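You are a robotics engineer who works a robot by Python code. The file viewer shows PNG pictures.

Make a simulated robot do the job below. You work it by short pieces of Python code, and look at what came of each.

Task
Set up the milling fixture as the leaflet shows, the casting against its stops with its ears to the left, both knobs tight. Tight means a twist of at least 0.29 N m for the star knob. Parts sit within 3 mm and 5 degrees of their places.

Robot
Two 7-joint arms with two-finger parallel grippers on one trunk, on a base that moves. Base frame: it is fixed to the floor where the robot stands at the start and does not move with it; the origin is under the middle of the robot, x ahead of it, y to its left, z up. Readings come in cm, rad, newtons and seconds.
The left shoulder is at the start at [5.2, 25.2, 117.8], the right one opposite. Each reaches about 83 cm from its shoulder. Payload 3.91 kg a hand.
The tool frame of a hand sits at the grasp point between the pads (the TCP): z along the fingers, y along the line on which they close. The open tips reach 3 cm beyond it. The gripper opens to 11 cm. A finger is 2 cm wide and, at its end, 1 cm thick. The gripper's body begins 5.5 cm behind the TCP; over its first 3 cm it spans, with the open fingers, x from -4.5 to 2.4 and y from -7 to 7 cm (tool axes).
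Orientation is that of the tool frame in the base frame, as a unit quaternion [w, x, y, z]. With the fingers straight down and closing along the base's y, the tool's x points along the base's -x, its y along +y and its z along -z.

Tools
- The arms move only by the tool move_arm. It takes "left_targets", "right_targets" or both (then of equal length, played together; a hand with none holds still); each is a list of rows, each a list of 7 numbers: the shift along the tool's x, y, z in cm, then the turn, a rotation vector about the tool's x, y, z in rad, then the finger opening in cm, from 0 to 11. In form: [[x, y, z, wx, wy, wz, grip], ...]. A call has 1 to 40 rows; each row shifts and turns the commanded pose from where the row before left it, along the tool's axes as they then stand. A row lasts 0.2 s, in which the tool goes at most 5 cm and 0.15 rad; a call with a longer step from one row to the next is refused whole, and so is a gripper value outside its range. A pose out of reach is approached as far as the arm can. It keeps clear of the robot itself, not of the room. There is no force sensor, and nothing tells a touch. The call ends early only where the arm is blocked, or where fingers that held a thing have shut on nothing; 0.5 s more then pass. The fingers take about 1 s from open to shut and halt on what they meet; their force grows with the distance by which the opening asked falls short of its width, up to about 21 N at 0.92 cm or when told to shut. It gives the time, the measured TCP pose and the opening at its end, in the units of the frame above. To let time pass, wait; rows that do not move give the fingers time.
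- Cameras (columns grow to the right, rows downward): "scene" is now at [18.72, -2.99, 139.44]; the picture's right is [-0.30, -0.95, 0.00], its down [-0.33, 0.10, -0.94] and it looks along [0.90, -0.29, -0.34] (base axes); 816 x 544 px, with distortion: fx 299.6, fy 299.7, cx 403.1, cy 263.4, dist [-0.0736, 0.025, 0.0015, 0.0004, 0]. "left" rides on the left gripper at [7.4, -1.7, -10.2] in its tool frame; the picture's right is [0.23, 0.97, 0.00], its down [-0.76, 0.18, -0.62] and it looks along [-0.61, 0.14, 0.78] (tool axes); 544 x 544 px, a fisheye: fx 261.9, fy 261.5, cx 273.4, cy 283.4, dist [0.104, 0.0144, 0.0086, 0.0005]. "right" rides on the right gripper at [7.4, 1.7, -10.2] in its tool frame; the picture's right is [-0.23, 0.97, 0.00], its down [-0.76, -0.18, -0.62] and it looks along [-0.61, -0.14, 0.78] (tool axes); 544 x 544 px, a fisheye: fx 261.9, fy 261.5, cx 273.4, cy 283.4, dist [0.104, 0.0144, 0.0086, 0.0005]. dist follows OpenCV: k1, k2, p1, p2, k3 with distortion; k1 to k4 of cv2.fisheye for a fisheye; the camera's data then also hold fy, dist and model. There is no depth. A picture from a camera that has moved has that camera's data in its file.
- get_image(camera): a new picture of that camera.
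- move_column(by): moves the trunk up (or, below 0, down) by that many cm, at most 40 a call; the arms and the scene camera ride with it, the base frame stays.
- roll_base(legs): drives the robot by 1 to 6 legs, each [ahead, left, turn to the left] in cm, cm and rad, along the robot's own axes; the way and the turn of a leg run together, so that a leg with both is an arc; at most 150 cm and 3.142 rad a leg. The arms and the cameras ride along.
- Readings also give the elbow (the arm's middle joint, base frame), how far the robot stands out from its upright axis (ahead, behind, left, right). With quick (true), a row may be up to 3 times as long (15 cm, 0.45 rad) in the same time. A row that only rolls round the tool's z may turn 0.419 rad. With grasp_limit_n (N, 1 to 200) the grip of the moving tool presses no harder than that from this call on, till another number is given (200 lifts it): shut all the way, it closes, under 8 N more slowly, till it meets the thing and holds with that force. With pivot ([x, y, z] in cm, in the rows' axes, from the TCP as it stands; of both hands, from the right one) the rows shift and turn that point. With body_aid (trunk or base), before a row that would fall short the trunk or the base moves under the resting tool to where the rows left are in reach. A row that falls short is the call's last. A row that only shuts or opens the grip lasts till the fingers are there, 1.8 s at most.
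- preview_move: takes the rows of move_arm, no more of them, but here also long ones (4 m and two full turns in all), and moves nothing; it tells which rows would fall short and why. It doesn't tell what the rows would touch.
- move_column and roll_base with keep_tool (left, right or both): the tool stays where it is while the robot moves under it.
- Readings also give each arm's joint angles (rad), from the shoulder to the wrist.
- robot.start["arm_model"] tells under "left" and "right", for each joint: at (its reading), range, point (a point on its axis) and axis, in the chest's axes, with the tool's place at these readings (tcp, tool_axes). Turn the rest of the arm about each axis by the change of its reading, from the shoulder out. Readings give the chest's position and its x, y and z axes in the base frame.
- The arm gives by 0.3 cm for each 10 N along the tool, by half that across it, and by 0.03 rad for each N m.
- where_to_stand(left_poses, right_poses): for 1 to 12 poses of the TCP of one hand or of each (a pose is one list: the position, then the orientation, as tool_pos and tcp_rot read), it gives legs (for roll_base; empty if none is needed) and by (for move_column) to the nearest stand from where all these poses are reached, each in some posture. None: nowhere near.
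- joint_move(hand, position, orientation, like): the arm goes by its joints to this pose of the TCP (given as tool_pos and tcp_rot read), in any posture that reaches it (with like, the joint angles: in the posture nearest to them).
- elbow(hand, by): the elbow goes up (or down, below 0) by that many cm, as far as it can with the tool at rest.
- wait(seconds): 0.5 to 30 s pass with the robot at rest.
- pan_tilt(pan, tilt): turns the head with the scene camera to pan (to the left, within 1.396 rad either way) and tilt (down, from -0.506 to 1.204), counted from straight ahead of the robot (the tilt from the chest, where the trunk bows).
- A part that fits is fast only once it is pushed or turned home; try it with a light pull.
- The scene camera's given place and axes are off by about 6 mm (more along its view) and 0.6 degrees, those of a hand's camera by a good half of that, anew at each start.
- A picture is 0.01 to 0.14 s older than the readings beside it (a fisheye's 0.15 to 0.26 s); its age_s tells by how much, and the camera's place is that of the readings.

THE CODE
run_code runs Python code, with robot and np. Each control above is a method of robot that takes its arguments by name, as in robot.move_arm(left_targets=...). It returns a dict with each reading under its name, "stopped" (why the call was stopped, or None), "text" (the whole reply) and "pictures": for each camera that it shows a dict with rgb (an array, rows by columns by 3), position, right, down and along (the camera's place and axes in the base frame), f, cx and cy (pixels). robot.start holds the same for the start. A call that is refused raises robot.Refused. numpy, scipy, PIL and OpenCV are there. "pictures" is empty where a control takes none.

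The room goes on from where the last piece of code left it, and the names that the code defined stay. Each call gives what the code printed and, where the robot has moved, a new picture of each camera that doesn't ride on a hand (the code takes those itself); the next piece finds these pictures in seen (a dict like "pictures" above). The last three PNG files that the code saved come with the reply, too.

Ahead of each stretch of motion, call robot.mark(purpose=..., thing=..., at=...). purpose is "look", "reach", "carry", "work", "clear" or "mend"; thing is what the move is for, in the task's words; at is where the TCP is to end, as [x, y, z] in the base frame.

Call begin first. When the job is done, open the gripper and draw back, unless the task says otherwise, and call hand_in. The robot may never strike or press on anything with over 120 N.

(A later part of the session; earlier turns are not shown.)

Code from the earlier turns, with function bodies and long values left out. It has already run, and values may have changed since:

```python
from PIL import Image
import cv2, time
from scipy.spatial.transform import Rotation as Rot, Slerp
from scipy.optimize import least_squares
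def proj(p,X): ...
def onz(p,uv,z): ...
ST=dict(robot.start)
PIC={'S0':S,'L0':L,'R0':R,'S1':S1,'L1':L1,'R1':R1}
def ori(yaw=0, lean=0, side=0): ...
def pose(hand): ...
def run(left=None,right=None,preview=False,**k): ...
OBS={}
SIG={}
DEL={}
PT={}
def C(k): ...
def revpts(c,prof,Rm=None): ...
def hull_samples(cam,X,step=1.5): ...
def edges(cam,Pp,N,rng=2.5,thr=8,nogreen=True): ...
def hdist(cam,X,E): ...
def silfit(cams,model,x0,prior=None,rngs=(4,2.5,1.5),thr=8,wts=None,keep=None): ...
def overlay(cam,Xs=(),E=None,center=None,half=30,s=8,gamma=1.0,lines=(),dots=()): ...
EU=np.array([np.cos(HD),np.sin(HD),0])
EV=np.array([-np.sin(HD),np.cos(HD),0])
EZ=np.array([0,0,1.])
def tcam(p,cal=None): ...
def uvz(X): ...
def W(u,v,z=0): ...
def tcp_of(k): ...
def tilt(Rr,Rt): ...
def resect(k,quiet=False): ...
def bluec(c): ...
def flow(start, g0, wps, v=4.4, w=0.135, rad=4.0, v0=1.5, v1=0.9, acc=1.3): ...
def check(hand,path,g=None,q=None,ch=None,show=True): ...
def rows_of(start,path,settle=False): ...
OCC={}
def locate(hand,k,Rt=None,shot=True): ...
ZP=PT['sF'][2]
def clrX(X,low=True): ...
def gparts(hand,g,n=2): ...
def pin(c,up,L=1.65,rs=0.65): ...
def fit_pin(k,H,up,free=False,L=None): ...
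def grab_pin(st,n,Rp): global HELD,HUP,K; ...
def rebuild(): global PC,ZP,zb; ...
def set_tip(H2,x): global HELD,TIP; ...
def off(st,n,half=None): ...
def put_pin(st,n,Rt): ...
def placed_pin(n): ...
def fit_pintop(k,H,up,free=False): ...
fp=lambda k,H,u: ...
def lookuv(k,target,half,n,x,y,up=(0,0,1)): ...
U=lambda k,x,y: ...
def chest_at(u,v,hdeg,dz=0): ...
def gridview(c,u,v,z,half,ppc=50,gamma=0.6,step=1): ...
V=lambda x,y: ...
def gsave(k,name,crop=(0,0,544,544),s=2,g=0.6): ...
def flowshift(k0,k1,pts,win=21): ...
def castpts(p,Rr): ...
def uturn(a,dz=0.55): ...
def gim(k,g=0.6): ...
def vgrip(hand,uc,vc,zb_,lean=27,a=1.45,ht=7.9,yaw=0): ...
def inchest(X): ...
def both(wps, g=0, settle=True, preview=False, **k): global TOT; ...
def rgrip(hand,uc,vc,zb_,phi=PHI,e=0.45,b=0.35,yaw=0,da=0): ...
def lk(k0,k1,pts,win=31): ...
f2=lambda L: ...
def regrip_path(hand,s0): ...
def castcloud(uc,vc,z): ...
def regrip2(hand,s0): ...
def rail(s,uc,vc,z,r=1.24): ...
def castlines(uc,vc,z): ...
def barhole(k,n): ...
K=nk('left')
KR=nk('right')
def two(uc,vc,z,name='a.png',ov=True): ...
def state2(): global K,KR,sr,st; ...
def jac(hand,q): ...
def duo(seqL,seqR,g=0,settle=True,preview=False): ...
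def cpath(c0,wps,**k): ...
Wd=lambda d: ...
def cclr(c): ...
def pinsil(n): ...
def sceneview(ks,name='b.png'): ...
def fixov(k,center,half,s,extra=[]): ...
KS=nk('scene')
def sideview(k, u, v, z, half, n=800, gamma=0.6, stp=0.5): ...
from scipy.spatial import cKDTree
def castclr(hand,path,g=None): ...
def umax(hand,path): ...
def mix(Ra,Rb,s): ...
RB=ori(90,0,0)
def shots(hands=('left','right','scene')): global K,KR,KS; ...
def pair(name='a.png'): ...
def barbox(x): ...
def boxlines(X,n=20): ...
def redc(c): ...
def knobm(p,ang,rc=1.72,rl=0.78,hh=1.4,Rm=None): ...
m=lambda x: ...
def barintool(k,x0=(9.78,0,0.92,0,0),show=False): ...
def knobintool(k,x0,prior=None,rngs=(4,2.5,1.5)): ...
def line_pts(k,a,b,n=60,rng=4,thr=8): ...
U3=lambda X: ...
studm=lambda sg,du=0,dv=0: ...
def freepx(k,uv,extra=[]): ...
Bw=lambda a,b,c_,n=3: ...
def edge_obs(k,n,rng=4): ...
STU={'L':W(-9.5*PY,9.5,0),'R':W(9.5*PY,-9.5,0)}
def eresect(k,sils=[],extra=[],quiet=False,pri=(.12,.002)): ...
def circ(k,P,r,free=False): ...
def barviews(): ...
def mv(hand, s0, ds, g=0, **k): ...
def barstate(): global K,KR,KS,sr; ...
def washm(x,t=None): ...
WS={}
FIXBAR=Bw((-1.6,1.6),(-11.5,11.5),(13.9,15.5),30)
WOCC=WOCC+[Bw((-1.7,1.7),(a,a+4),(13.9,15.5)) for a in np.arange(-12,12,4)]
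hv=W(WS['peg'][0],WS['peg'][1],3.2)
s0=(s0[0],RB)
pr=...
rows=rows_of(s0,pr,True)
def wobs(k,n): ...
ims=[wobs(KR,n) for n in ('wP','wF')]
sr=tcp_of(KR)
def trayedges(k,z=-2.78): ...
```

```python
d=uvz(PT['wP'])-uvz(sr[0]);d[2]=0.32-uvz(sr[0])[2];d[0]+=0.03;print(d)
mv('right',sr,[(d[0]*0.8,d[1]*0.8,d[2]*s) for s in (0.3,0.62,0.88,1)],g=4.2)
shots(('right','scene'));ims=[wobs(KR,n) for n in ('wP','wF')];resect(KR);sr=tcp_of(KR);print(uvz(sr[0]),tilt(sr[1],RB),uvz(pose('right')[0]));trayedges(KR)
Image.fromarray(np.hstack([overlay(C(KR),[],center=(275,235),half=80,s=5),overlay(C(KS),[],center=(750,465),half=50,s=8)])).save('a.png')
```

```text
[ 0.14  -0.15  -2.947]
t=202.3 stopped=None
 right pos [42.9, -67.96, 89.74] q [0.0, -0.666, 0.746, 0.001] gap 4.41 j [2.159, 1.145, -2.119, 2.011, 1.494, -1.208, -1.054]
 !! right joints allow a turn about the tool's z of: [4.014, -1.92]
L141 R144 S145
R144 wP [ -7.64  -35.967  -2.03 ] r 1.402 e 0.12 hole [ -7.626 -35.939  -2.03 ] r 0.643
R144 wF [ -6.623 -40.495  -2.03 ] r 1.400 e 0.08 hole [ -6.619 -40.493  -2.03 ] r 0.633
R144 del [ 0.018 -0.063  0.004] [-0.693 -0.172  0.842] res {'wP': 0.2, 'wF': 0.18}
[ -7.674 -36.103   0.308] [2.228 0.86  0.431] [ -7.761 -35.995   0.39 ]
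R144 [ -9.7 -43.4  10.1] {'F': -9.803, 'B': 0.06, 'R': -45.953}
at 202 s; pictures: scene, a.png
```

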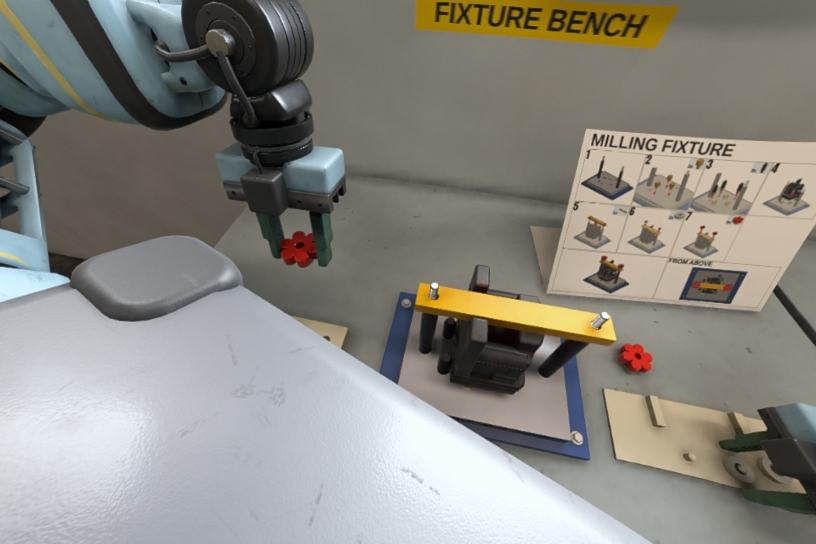

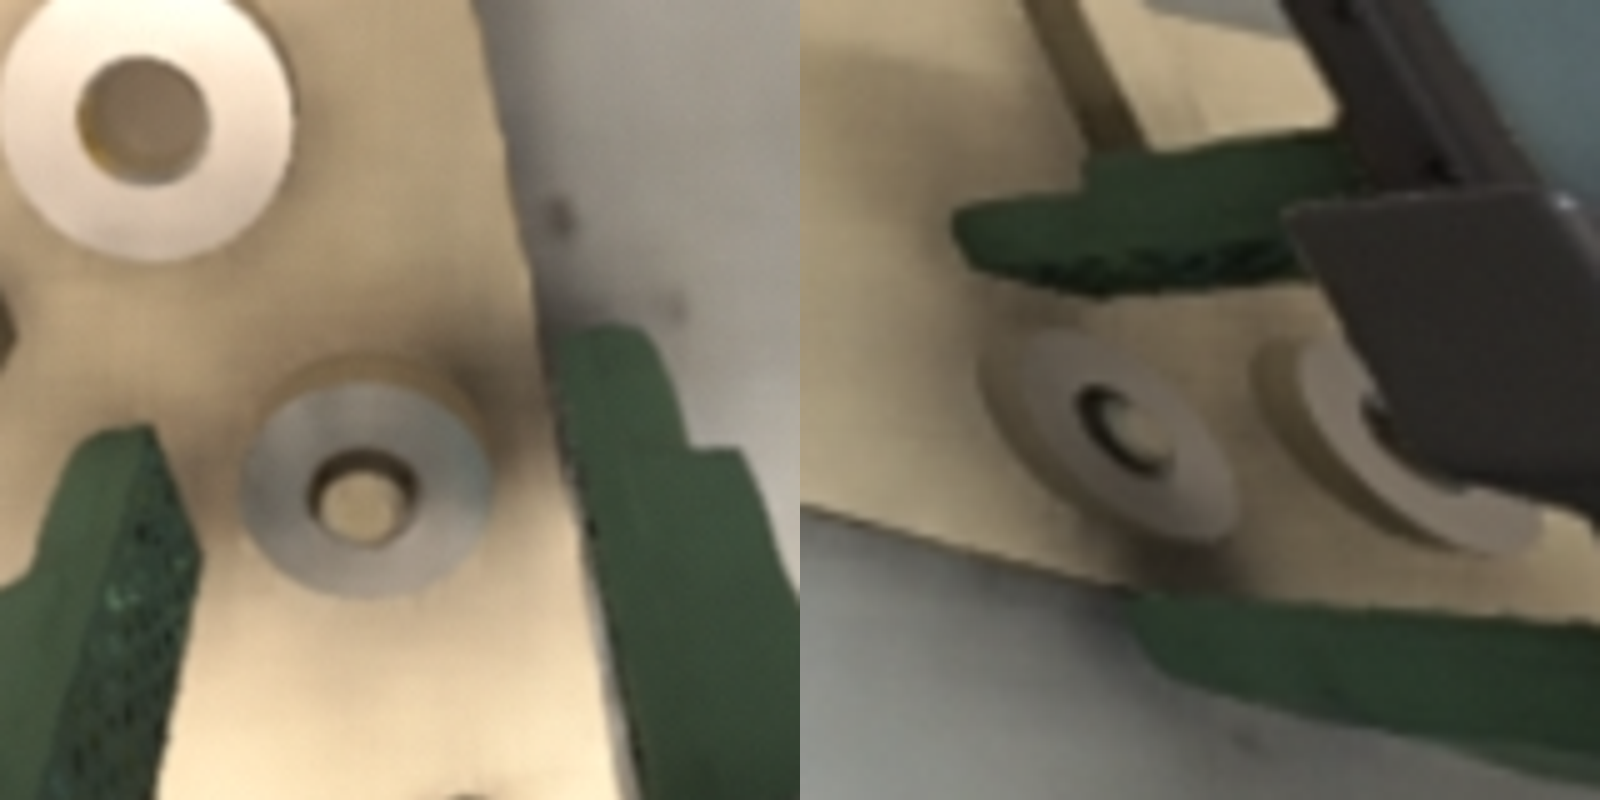

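```python
def washintool(k,x0=(0,0,2.33),tilt_=False):
    tc=tcam(PIC[k]);tb=dict(tc);tb['rgb']=bluec(PIC[k])['rgb'];tc['rgb']=PIC[k]['rgb']
    x=np.array(x0[:3],float)
    for rng in (4,2.5,1.5):
        Es=[edges(tb,*hull_samples(tb,revpts(x,[(r,0)]),1.0),rng=rng,thr=4) for r in (1.4,0.63)]
        s=least_squares(lambda y:np.r_[np.concatenate([hdist(tb,revpts(y,[(r,0)]),E) for r,E in zip((1.4,0.63),Es)]),(y[2]-x0[2])*3],x,loss='cauchy',f_scale=0.3);x=s.x
    return x,np.median(abs(s.fun)),overlay(tc,[revpts(x,[(r,z)]) for r,z in ((1.4,0),(0.63,0),(1.4,0.8))],np.vstack(Es),half=50,s=8,gamma=0.8)
print(washintool(KR)[:2])
run(right=[[0,0,0,0,0,0,0]]);shots(('right',));x,e,im0=washintool(KR);print(x,e)
assert 2.55<ST['right_finger_gap']<2.95
robot.mark(purpose='carry',thing='washer',at=[float(x) for x in W(0,9.5,18.6)])
mv('right',sr,[(0,0,0.4),(0,0,1.1),(0,0,1.8)])
shots(('right','scene'));x,e,im=washintool(KR);print(x,e);XW=x;Image.fromarray(np.hstack([im0,im])).save('a.png')
```

```text
(array([-0.054, -0.053,  2.313]), np.float64(0.1390682332347959))
t=202.9 stopped=None
 right pos [42.91, -67.96, 89.76] q [0.0, -0.666, 0.746, 0.001] gap 2.72 j [2.159, 1.145, -2.119, 2.012, 1.494, -1.208, -1.054]
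 !! right joints allow a turn about the tool's z of: [4.014, -1.92]
L141 R146 S145
[-0.066  0.026  2.341] 0.20049861238138078
t=204.0 stopped=None
 right pos [42.79, -67.87, 91.43] q [0.0, -0.666, 0.746, 0.002] gap 2.72 j [2.189, 1.161, -2.096, 2.032, 1.518, -1.251, -1.056]
 !! right joints allow a turn about the tool's z of: [4.014, -1.92]
L141 R147 S148
[-0.313 -0.037  2.695] 0.28721820161925393
at 204 s; pictures: scene, a.png
```

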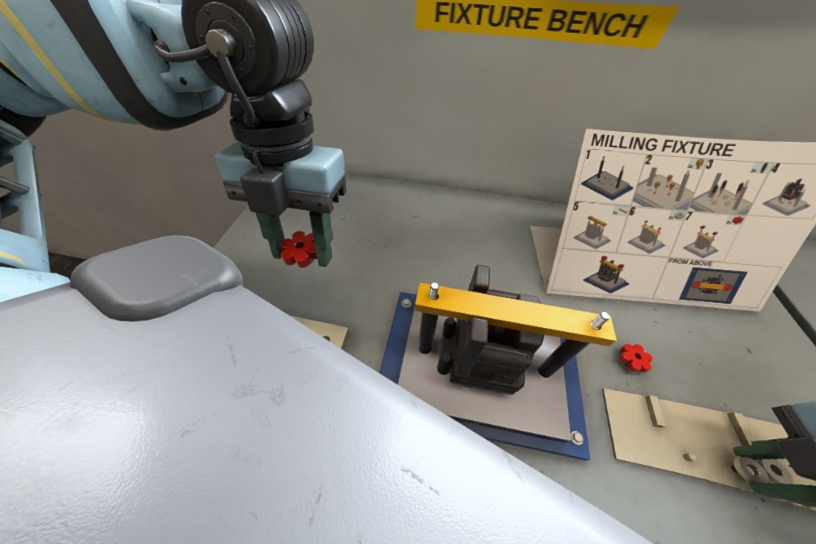

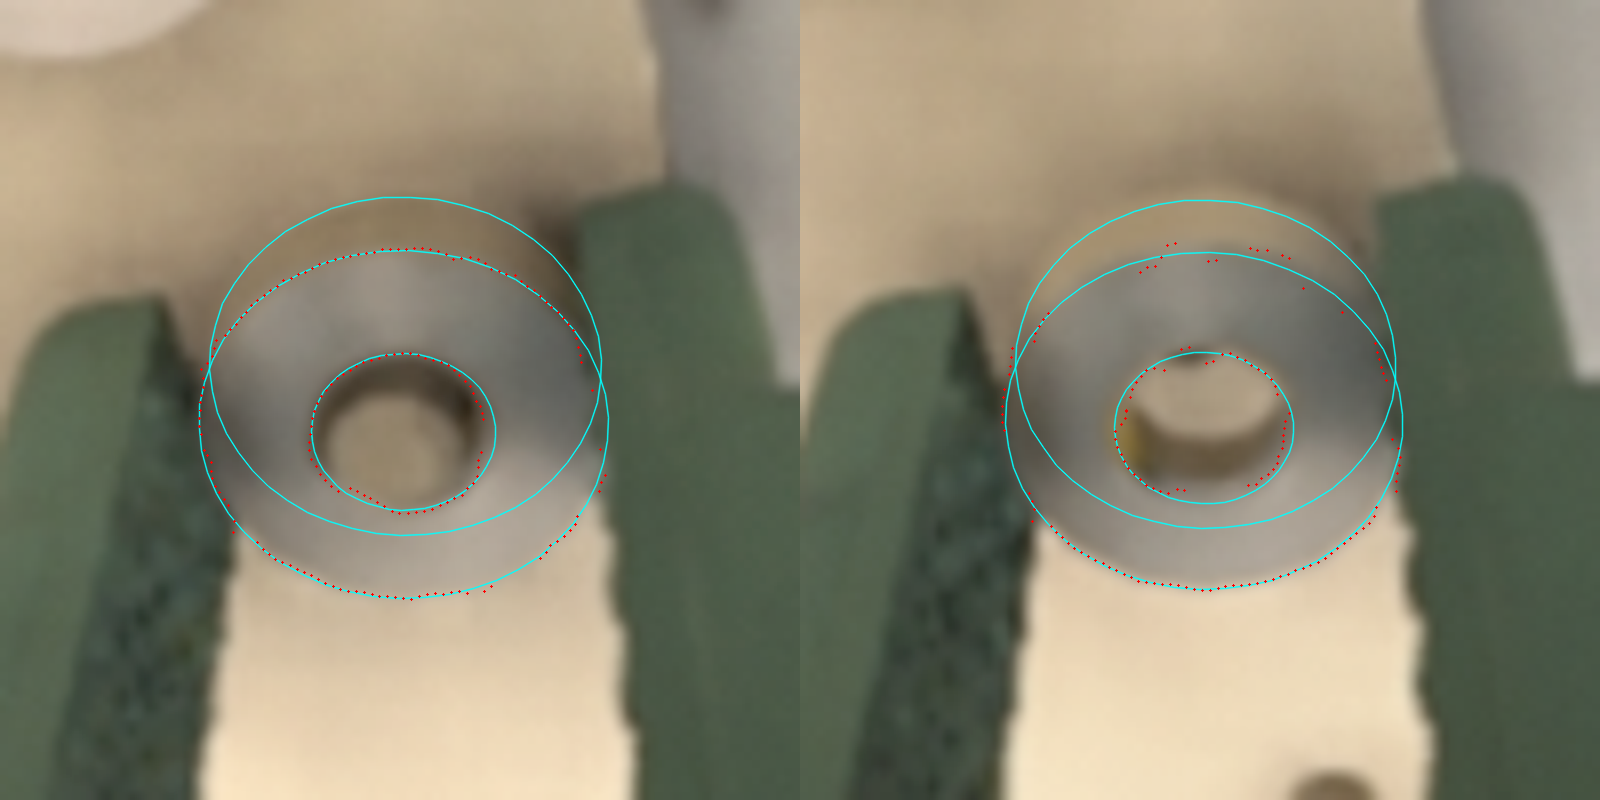

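```python
XW=np.array([-0.066,0.026,2.34]);DEL[KR]=DEL['R144'];sr=tcp_of(KR);print(uvz(sr[0]))
OCC['right']=[revpts(XW,[(1.45,0),(1.45,0.8)])]
hov=STU['L']+EZ*(18.5+0.8)-RB.apply(XW)
pr=flow(sr,0,[(W(-7,-30,17),RB,0),(W(-4.5,-13,24),RB,0),(hov+EZ*2-EV*3,RB,0),(hov,RB,0)],v=3.8,rad=7,v0=1.0,v1=0.6,acc=0.9)
check('right',pr,2.7);run(right=rows_of(sr,pr,True))
def studview(n,hand,Xs,name='b.png'):
    sm=[revpts(STU[n],[(0.49,15.5),(0.5,17.55),(0.38,17.78)]),revpts(STU[n],[(0.38,17.78)])]
    ims=[]
    for k in (K,KR,KS):
        c=C(k);P=STU[n]+EZ*18;dist=np.linalg.norm(P-c['position']);uv=proj(c,P)
        if not(0<uv[0]<c['rgb'].shape[1] and 0<uv[1]<544): continue
        hh=int(np.clip(round(3.2*c['f']/dist),20,75));im=overlay(c,sm+Xs,center=uv,half=hh,s=max(4,640//(2*hh)),gamma=0.8);ims.append(cv2.resize(im,(640,640)))
    Image.fromarray(np.hstack(ims)).save(name)
def washstate(n):
    global sr
    KSp=KS;shots();eresect(KR);sr=tcp_of(KR);c=sr[1].apply(XW+[0,0,0.8])+sr[0];print('tcp',uvz(sr[0]),tilt(sr[1],RWA),'washer bottom - stud',uvz(c)-uvz(STU[n]),washintool(KR,XW)[:2])
    locate('left',K,shot=False);eresect(KS,extra=[sr[1].apply(Y)+sr[0] for Y in gparts('right',2.8)]+[Bw((-12,-5),(-3,20),(-3,0))])
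    studview(n,'right',[sr[1].apply(revpts(XW,p_))+sr[0] for p_ in ([(1.4,0),(1.4,0.8)],[(0.63,0)])]);return uvz(c)-uvz(STU[n])
RWA=RB;off=washstate('L');pair()
```

```text
[ -7.89  -36.007   2.159]
n 19 hand [21.2 20.5 19.5 18.3 17.  15.2 13.2 11.4  8.4  5.3  3.1  2.9  4.4  7.4  6.2  3.6  2.1  1.3  1.1] 
 arm [22.8 22.4 22.1 22.2 22.4 22.4 22.2 21.8 21.7 21.6 21.6 21.7 21.1 20.5 20.4 20.5 20.4 19.8 19.5] 
 ikerr 0.00 q [ 2.492 -0.079 -1.71   1.647  2.101 -1.372 -0.278] elbow [ 41.768 -50.833 134.575]
t=208.3 stopped=None
 right pos [56.06, -23.74, 110.78] q [0.001, -0.666, 0.746, 0.001] gap 2.72 j [2.498, -0.079, -1.71, 1.641, 2.101, -1.374, -0.283]
 !! right joints allow a turn about the tool's z of: [1.571, -2.793]
L149 R150 S151
R150 del [ 0.097 -0.01  -0.03 ] [-0.692 -0.599  0.21 ] {'pF': (42, 1.0), 'pB': (19, 0.6), 'pL': (46, 1.2), 'bF': (55, 0.6), 'bB': (24, 0.4), 'bL': (49, 0.7)}
tcp [ 0.498  9.497 21.429] [ 0.374  1.768 -0.566] washer bottom - stud [ 0.454  0.063 18.289] (array([-0.063,  0.042,  2.344]), np.float64(0.29285866161581))
L149 del [ 0.048 -0.011 -0.03 ] [-0.778 -1.201 -0.922] res {'k0': 0.05, 'k1': 0.03, 'k2': 0.05}
 tcp [ 58.508  -7.508 110.255] uvz [ 0.992 25.823 20.904] tilt 
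S151 del [-0.015 -0.022  0.016] [-0.284 -0.175  0.721] {'pL': (42, 1.1), 'pR': (40, 1.7), 'bL': (54, 0.9), 'bR': (54, 0.9)}
at 208 s; pictures: scene, b.png, a.png
```

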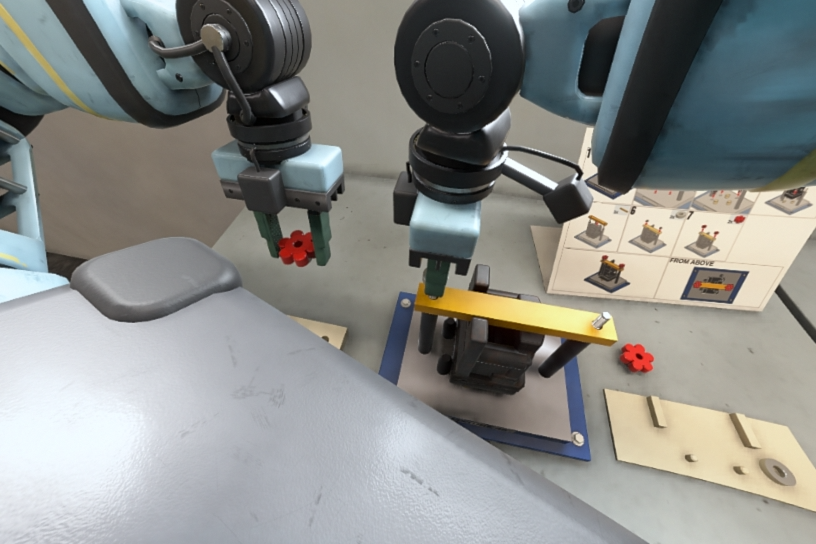

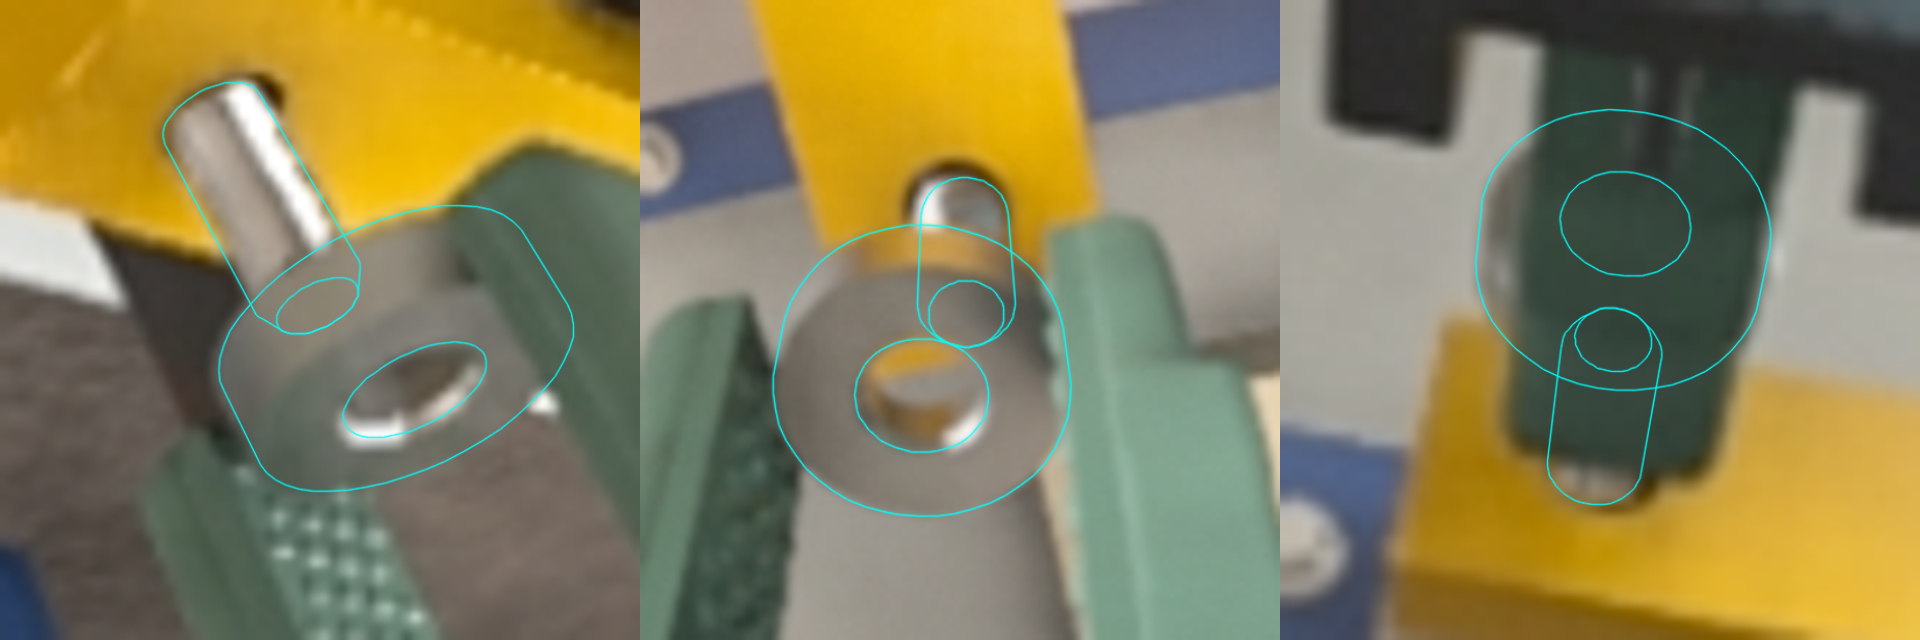

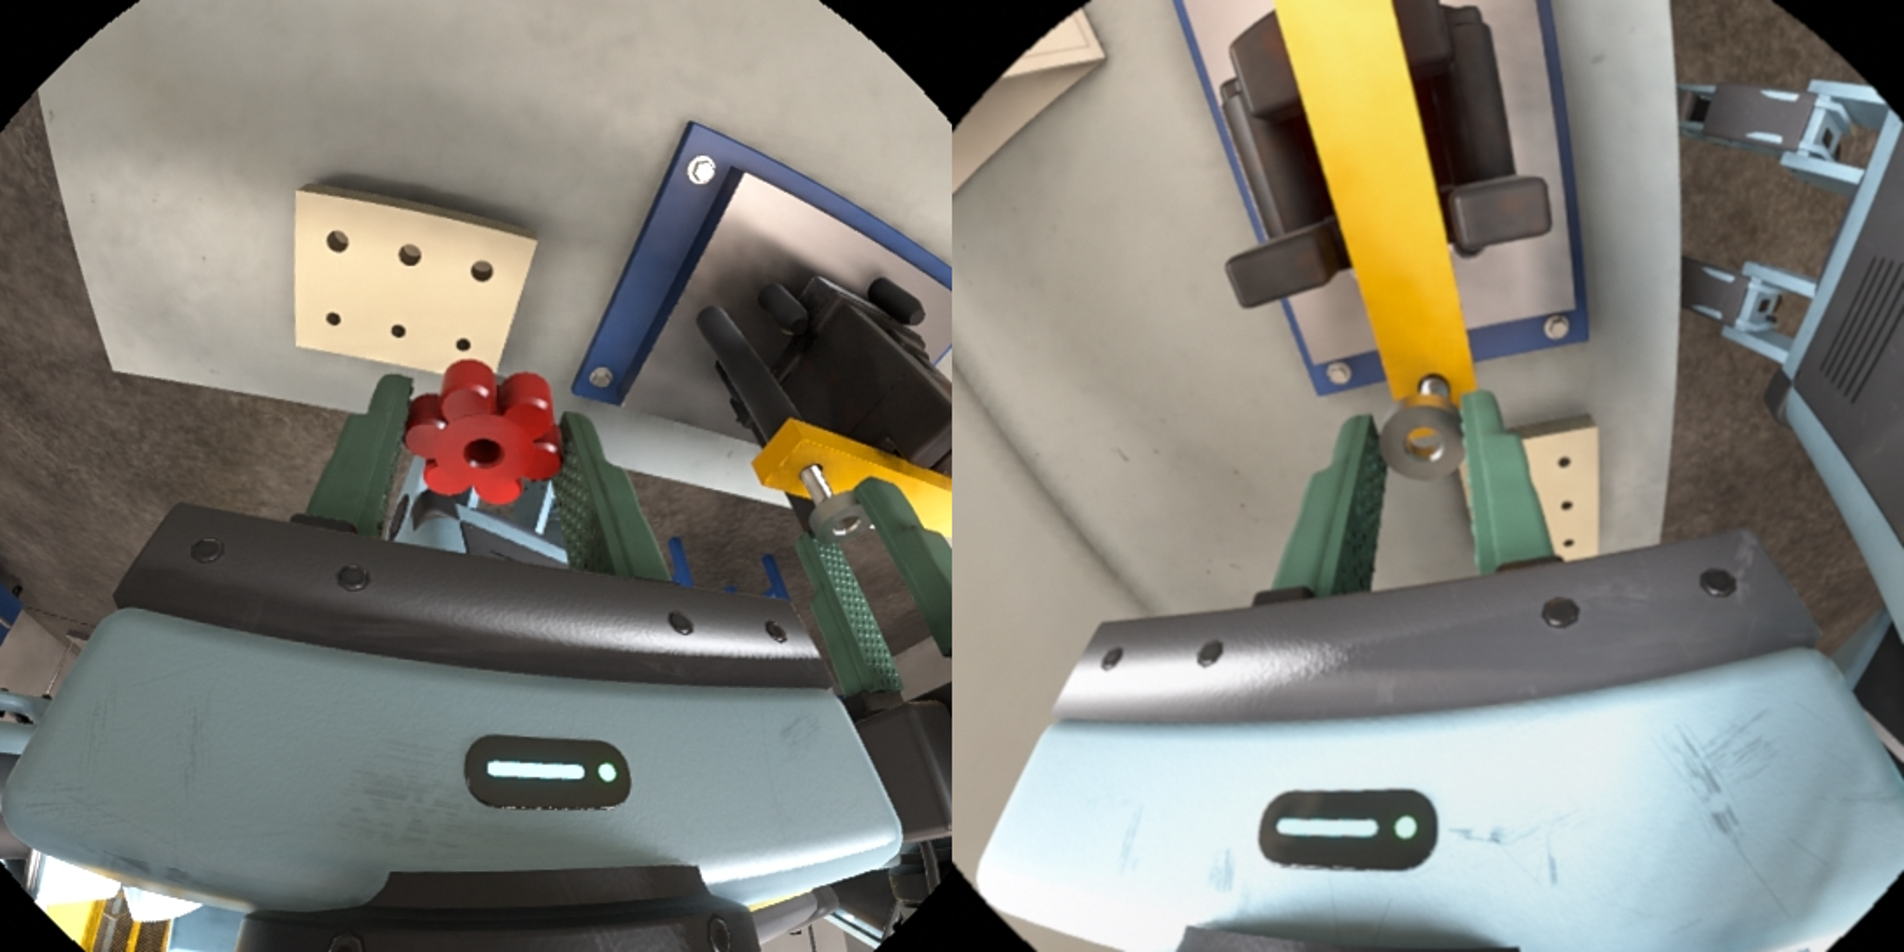

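```python
mv('right',sr,[(-0.2,-0.02,-0.1),(-0.34,-0.03,-0.25)]);off=washstate('L')
```

```text
t=209.2 stopped=None
 right pos [55.65, -23.54, 110.42] q [0.0, -0.666, 0.746, 0.001] gap 2.72 j [2.496, -0.075, -1.709, 1.66, 2.098, -1.367, -0.269]
 !! right joints allow a turn about the tool's z of: [1.571, -2.793]
L152 R153 S154
R153 del [ 0.057 -0.053  0.089] [-1.454 -0.314  0.737] {'pF': (58, 0.8), 'pB': (20, 0.8), 'pL': (45, 1.4), 'bF': (55, 0.7), 'bB': (24, 0.4), 'bL': (48, 0.7)}
tcp [ 0.003  9.444 21.165] [0.77  0.057 0.113] washer bottom - stud [-0.036  0.013 18.025] (array([-0.236, -0.027,  2.579]), np.float64(0.32506380573698834))
L152 del [ 0.037 -0.02  -0.035] [-1.109 -1.031 -0.879] res {'k0': 0.05, 'k2': 0.06}
 tcp [ 58.494  -7.51  110.242] uvz [ 0.979 25.819 20.892] tilt 
S154 del [-0.015 -0.026  0.019] [-0.31  -0.07   0.836] {'pL': (42, 1.1), 'pR': (40, 1.6), 'bL': (54, 0.8), 'bR': (54, 0.9)}
at 209 s; pictures: scene, b.png
```

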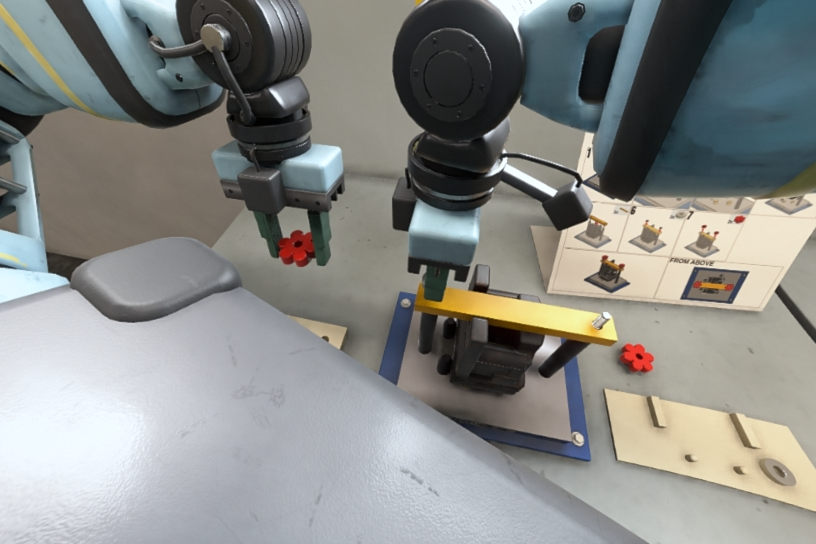

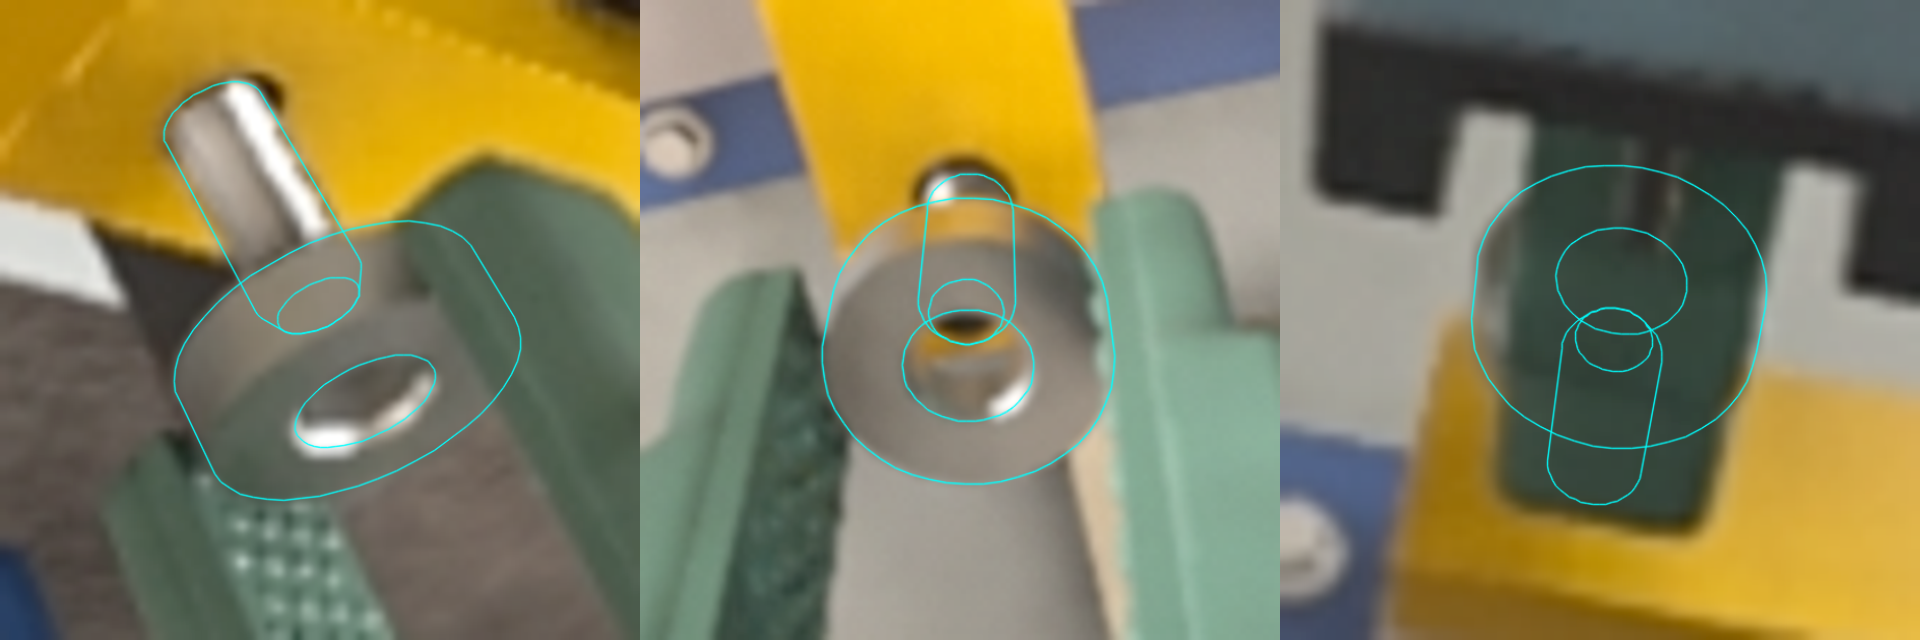

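```python
mv('right',sr,[(0.01,0,-0.3),(0.02,0,-0.65),(0.02,0,-1.15),(0.02,0,-1.7),(0.02,0,-2.2),(0.02,0,-2.48)]);off=washstate('L')
```

```text
t=210.9 stopped=None
 right pos [55.58, -23.56, 108.16] q [0.0, -0.666, 0.746, 0.001] gap 2.72 j [2.466, -0.086, -1.754, 1.684, 2.065, -1.312, -0.253]
 !! right joints allow a turn about the tool's z of: [1.745, -2.793]
L155 R156 S157
R156 del [ 0.043  0.054 -0.016] [ 0.164 -0.077 -0.136] {'pF': (39, 0.9), 'pB': (10, 0.3), 'pL': (43, 1.3), 'bF': (53, 0.7), 'bB': (17, 0.5), 'bL': (45, 0.5)}
tcp [ 0.023  9.43  18.702] [ 2.56   0.133 -0.221] washer bottom - stud [-0.017  0.004 15.562] (array([0.079, 0.1  , 2.119]), np.float64(0.5047062720525446))
L155 del [ 0.045 -0.023 -0.025] [-1.082 -1.084 -0.929] res {'k0': 0.05, 'k1': 0.03, 'k2': 0.06}
 tcp [ 58.505  -7.512 110.259] uvz [ 0.99  25.818 20.909] tilt 
S157 del [-0.016 -0.033  0.023] [-0.253 -0.092  1.012] {'pL': (42, 1.2), 'pR': (41, 1.7), 'bL': (54, 0.9), 'bR': (54, 1.0)}
at 211 s; pictures: scene, b.png
```

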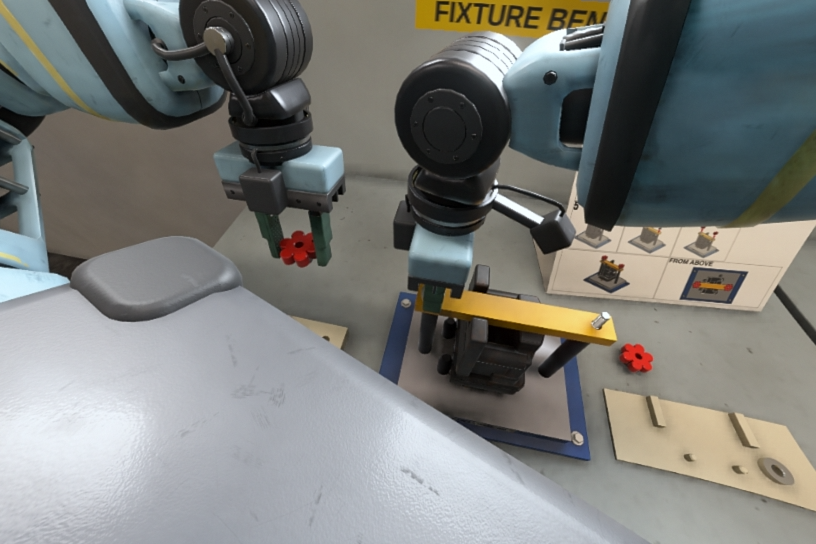

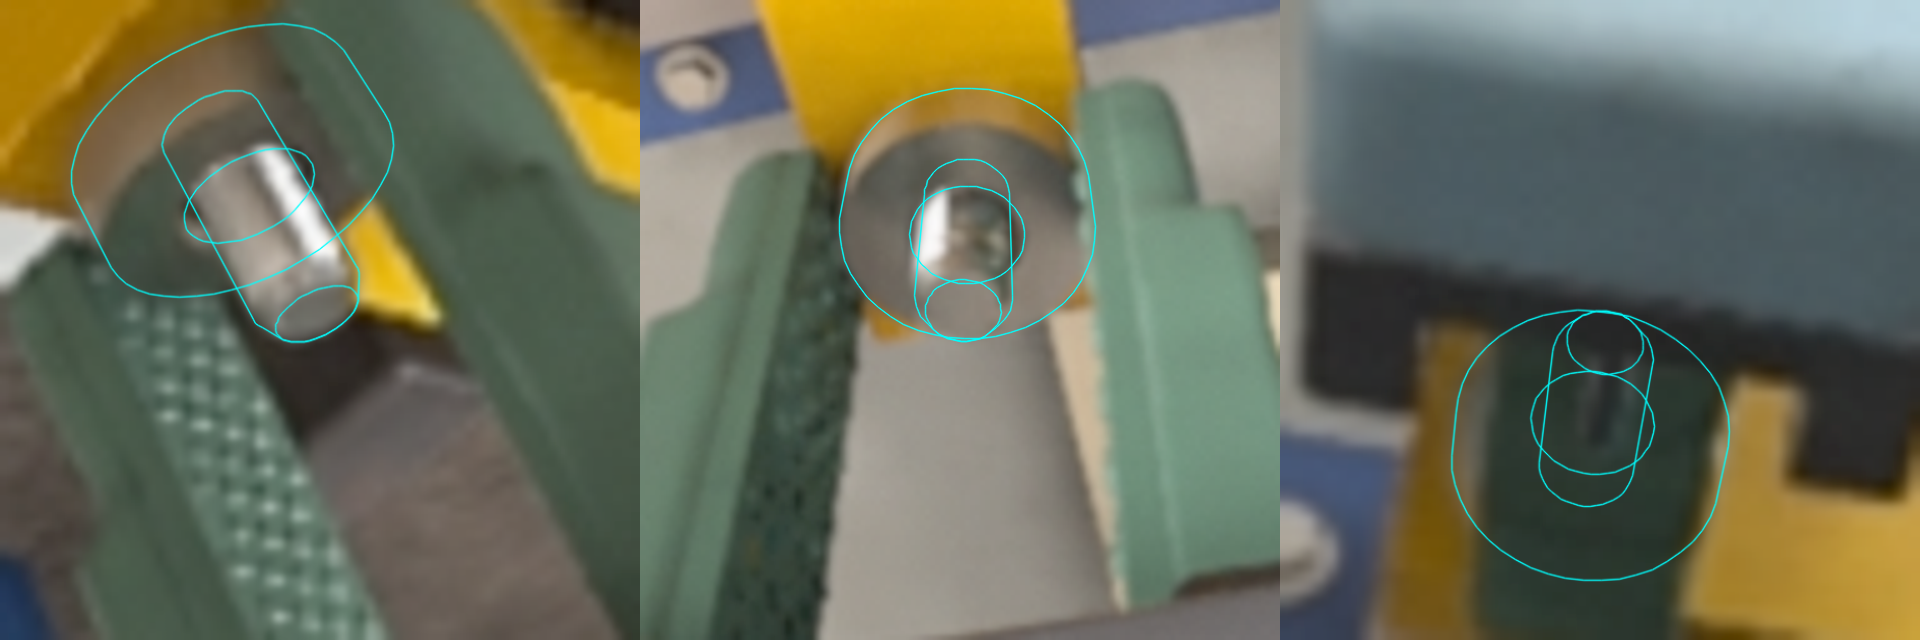

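```python
OCC['right']=[];RW2=ori(72,0,0)
hv=PT['wF']+EZ*(3.0+2.03)+EU*0.2
pr=flow((sr[0],RB),4.3,[(W(0,9.2,22.5),RB,4.3),(W(-5.5,-8,23.5),mix(RB,RW2,0.3),4.3),(W(-7,-28,16),mix(RB,RW2,0.7),4.3),(hv+EZ*3,RW2,4.3),(hv,RW2,4.3)],v=4.2,rad=4,v0=1.0,v1=0.7,acc=1.0)
check('right',pr);print(castclr('right',pr))
robot.mark(purpose='clear',thing='washer',at=[float(x) for x in W(0,9.2,22.5)])
run(right=[[0,0,0,0,0,0,4.3]])
robot.mark(purpose='reach',thing='washer',at=[float(x) for x in PT['wF']+EZ*2.35])
run(right=rows_of((sr[0],RB),pr,True));shots();pair()
im=wobs(KR,'wF');resect(KR);sr=tcp_of(KR);print(uvz(sr[0]),tilt(sr[1],RW2),uvz(pose('right')[0]));trayedges(KR)
```

```text
n 19 hand [ 1.7  1.7  2.5  5.4  7.5  4.3  2.7  2.8  5.8  9.1 11.1 13.8 16.7 19.4 22.  24.5 25.9 26.  26. ] 
 arm [17.5 19.3 20.3 20.1 20.4 21.3 21.  20.3 19.9 20.  20.4 21.2 22.  23.1 24.7 26.5 27.3 27.1 27. ] 
 ikerr 0.00 q [ 2.26   1.16  -2.149  1.889  1.592 -1.249 -0.907] elbow [ 14.7   -76.599 120.999]
[ 1.3  3.   3.8  4.   4.6  4.8  4.6  3.6  4.3  7.5 11.  13.1 15.4 17.8 20.6 23.1 24.6 24.7 24.7]
t=211.5 stopped=None
 right pos [55.59, -23.56, 108.17] q [0.0, -0.666, 0.746, 0.001] gap 4.31 j [2.464, -0.086, -1.754, 1.684, 2.065, -1.312, -0.255]
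 !! right joints allow a turn about the tool's z of: [1.745, -2.793]
t=215.9 stopped=None
 right pos [43.55, -72.62, 92.43] q [-0.001, -0.542, 0.84, 0.0] gap 4.31 j [2.278, 1.171, -2.154, 1.901, 1.59, -1.258, -0.908]
 !! right joints allow a turn about the tool's z of: [3.84, -2.094]
L158 R159 S160
R159 wF [ -6.528 -40.447  -2.03 ] r 1.417 e 0.09 hole [ -6.526 -40.458  -2.03 ] r 0.624
R159 del [-0.046 -0.071 -0.041] [-0.776  0.543 -0.031] res {'wF': 0.06}
[ -6.547 -40.732   3.182] [-5.004  1.437  0.949] [ -6.594 -40.553   3.08 ]
R159 [-10.7 -47.   13.1] {'F': -9.837, 'B': 0.13, 'R': -46.025}
at 216 s; pictures: scene, a.png
```

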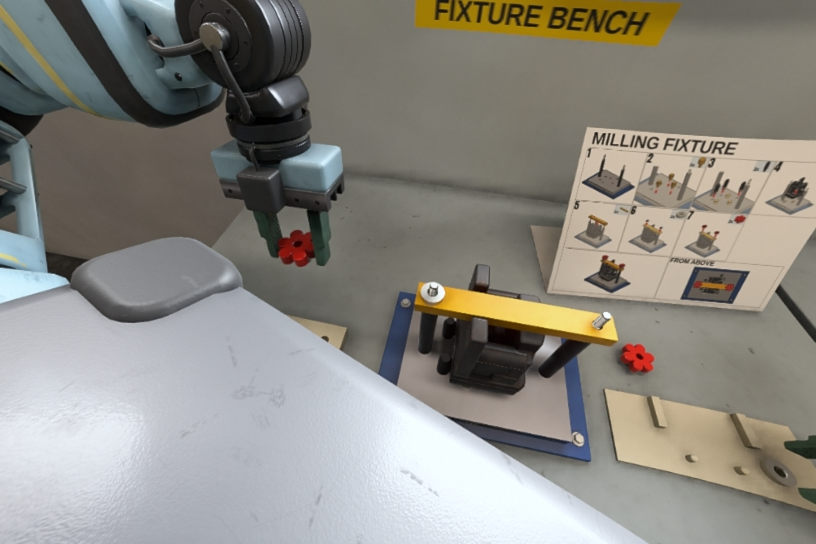

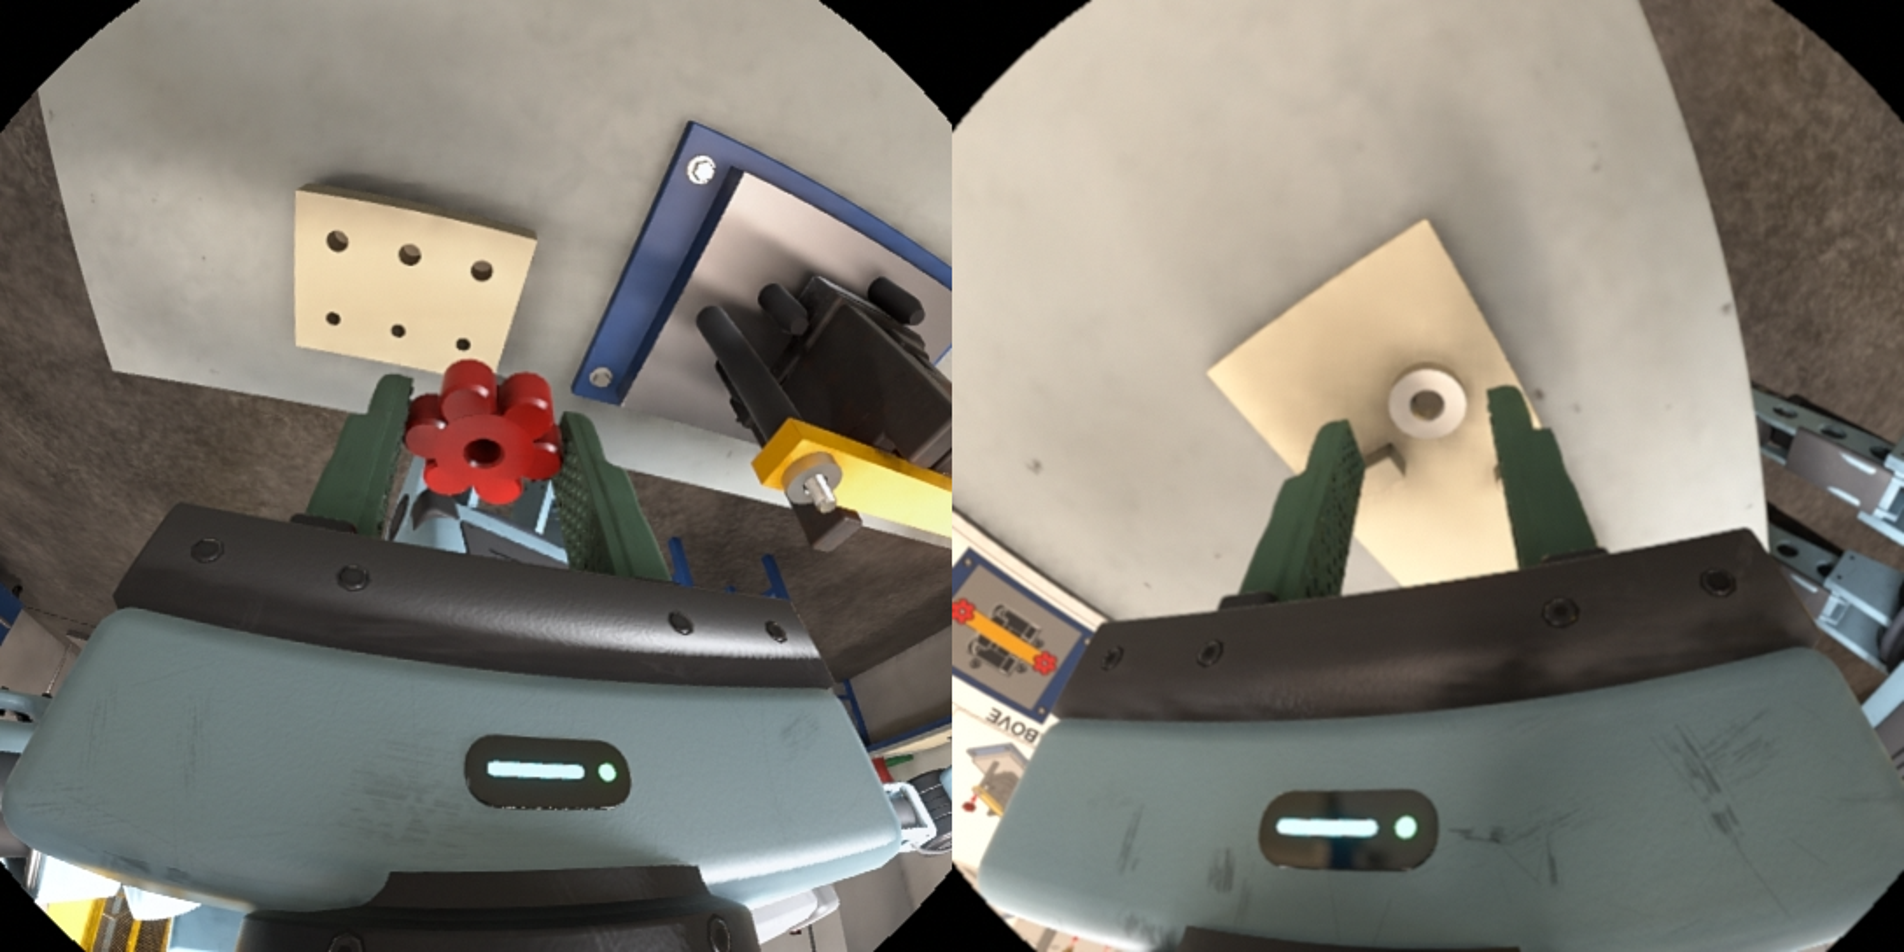

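```python
mv('right',sr,[(0,0.05,-2.72*s) for s in (0.3,0.62,0.88,1)],g=4.3)
shots(('right','scene'));im=wobs(KR,'wF');resect(KR);sr=tcp_of(KR);print(uvz(sr[0]),tilt(sr[1],RW2),uvz(pose('right')[0]));trayedges(KR)
x,e,im0=washintool(KR);print(x,e)
if np.hypot(x[0],x[1])<0.3 and 2.1<x[2]<2.5:
    run(right=[[0,0,0,0,0,0,0]]);shots(('right',));x,e,im=washintool(KR);print(x,e)
Image.fromarray(np.hstack([im0,cv2.resize(im,(800,800))])).save('a.png')
```

```text
t=217.2 stopped=None
 right pos [43.76, -72.61, 89.57] q [-0.001, -0.542, 0.84, 0.0] gap 4.31 j [2.208, 1.148, -2.161, 1.876, 1.555, -1.194, -0.897]
 !! right joints allow a turn about the tool's z of: [3.84, -2.094]
L158 R161 S162
R161 wF [ -6.633 -40.51   -2.03 ] r 1.406 e 0.11 hole [ -6.619 -40.51   -2.03 ] r 0.619
R161 del [ 0.037 -0.044 -0.007] [-0.352 -0.251 -0.252] res {'wF': 0.03}
[ -6.351 -40.567   0.234] [-5.701  1.011  1.507] [ -6.387 -40.52    0.22 ]
R161 [-10.5 -46.8  10.1] {'F': -9.838, 'B': 0.083, 'R': -46.007}
[0.08  0.238 2.218] 0.12608642563883876
t=218.0 stopped=None
 right pos [43.75, -72.61, 89.58] q [-0.001, -0.542, 0.84, 0.0] gap 2.68 j [2.208, 1.148, -2.161, 1.876, 1.555, -1.194, -0.897]
 !! right joints allow a turn about the tool's z of: [3.84, -2.094]
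L158 R163 S162
[0.057 0.024 2.225] 0.15742388196713364
at 218 s; pictures: scene, a.png
```

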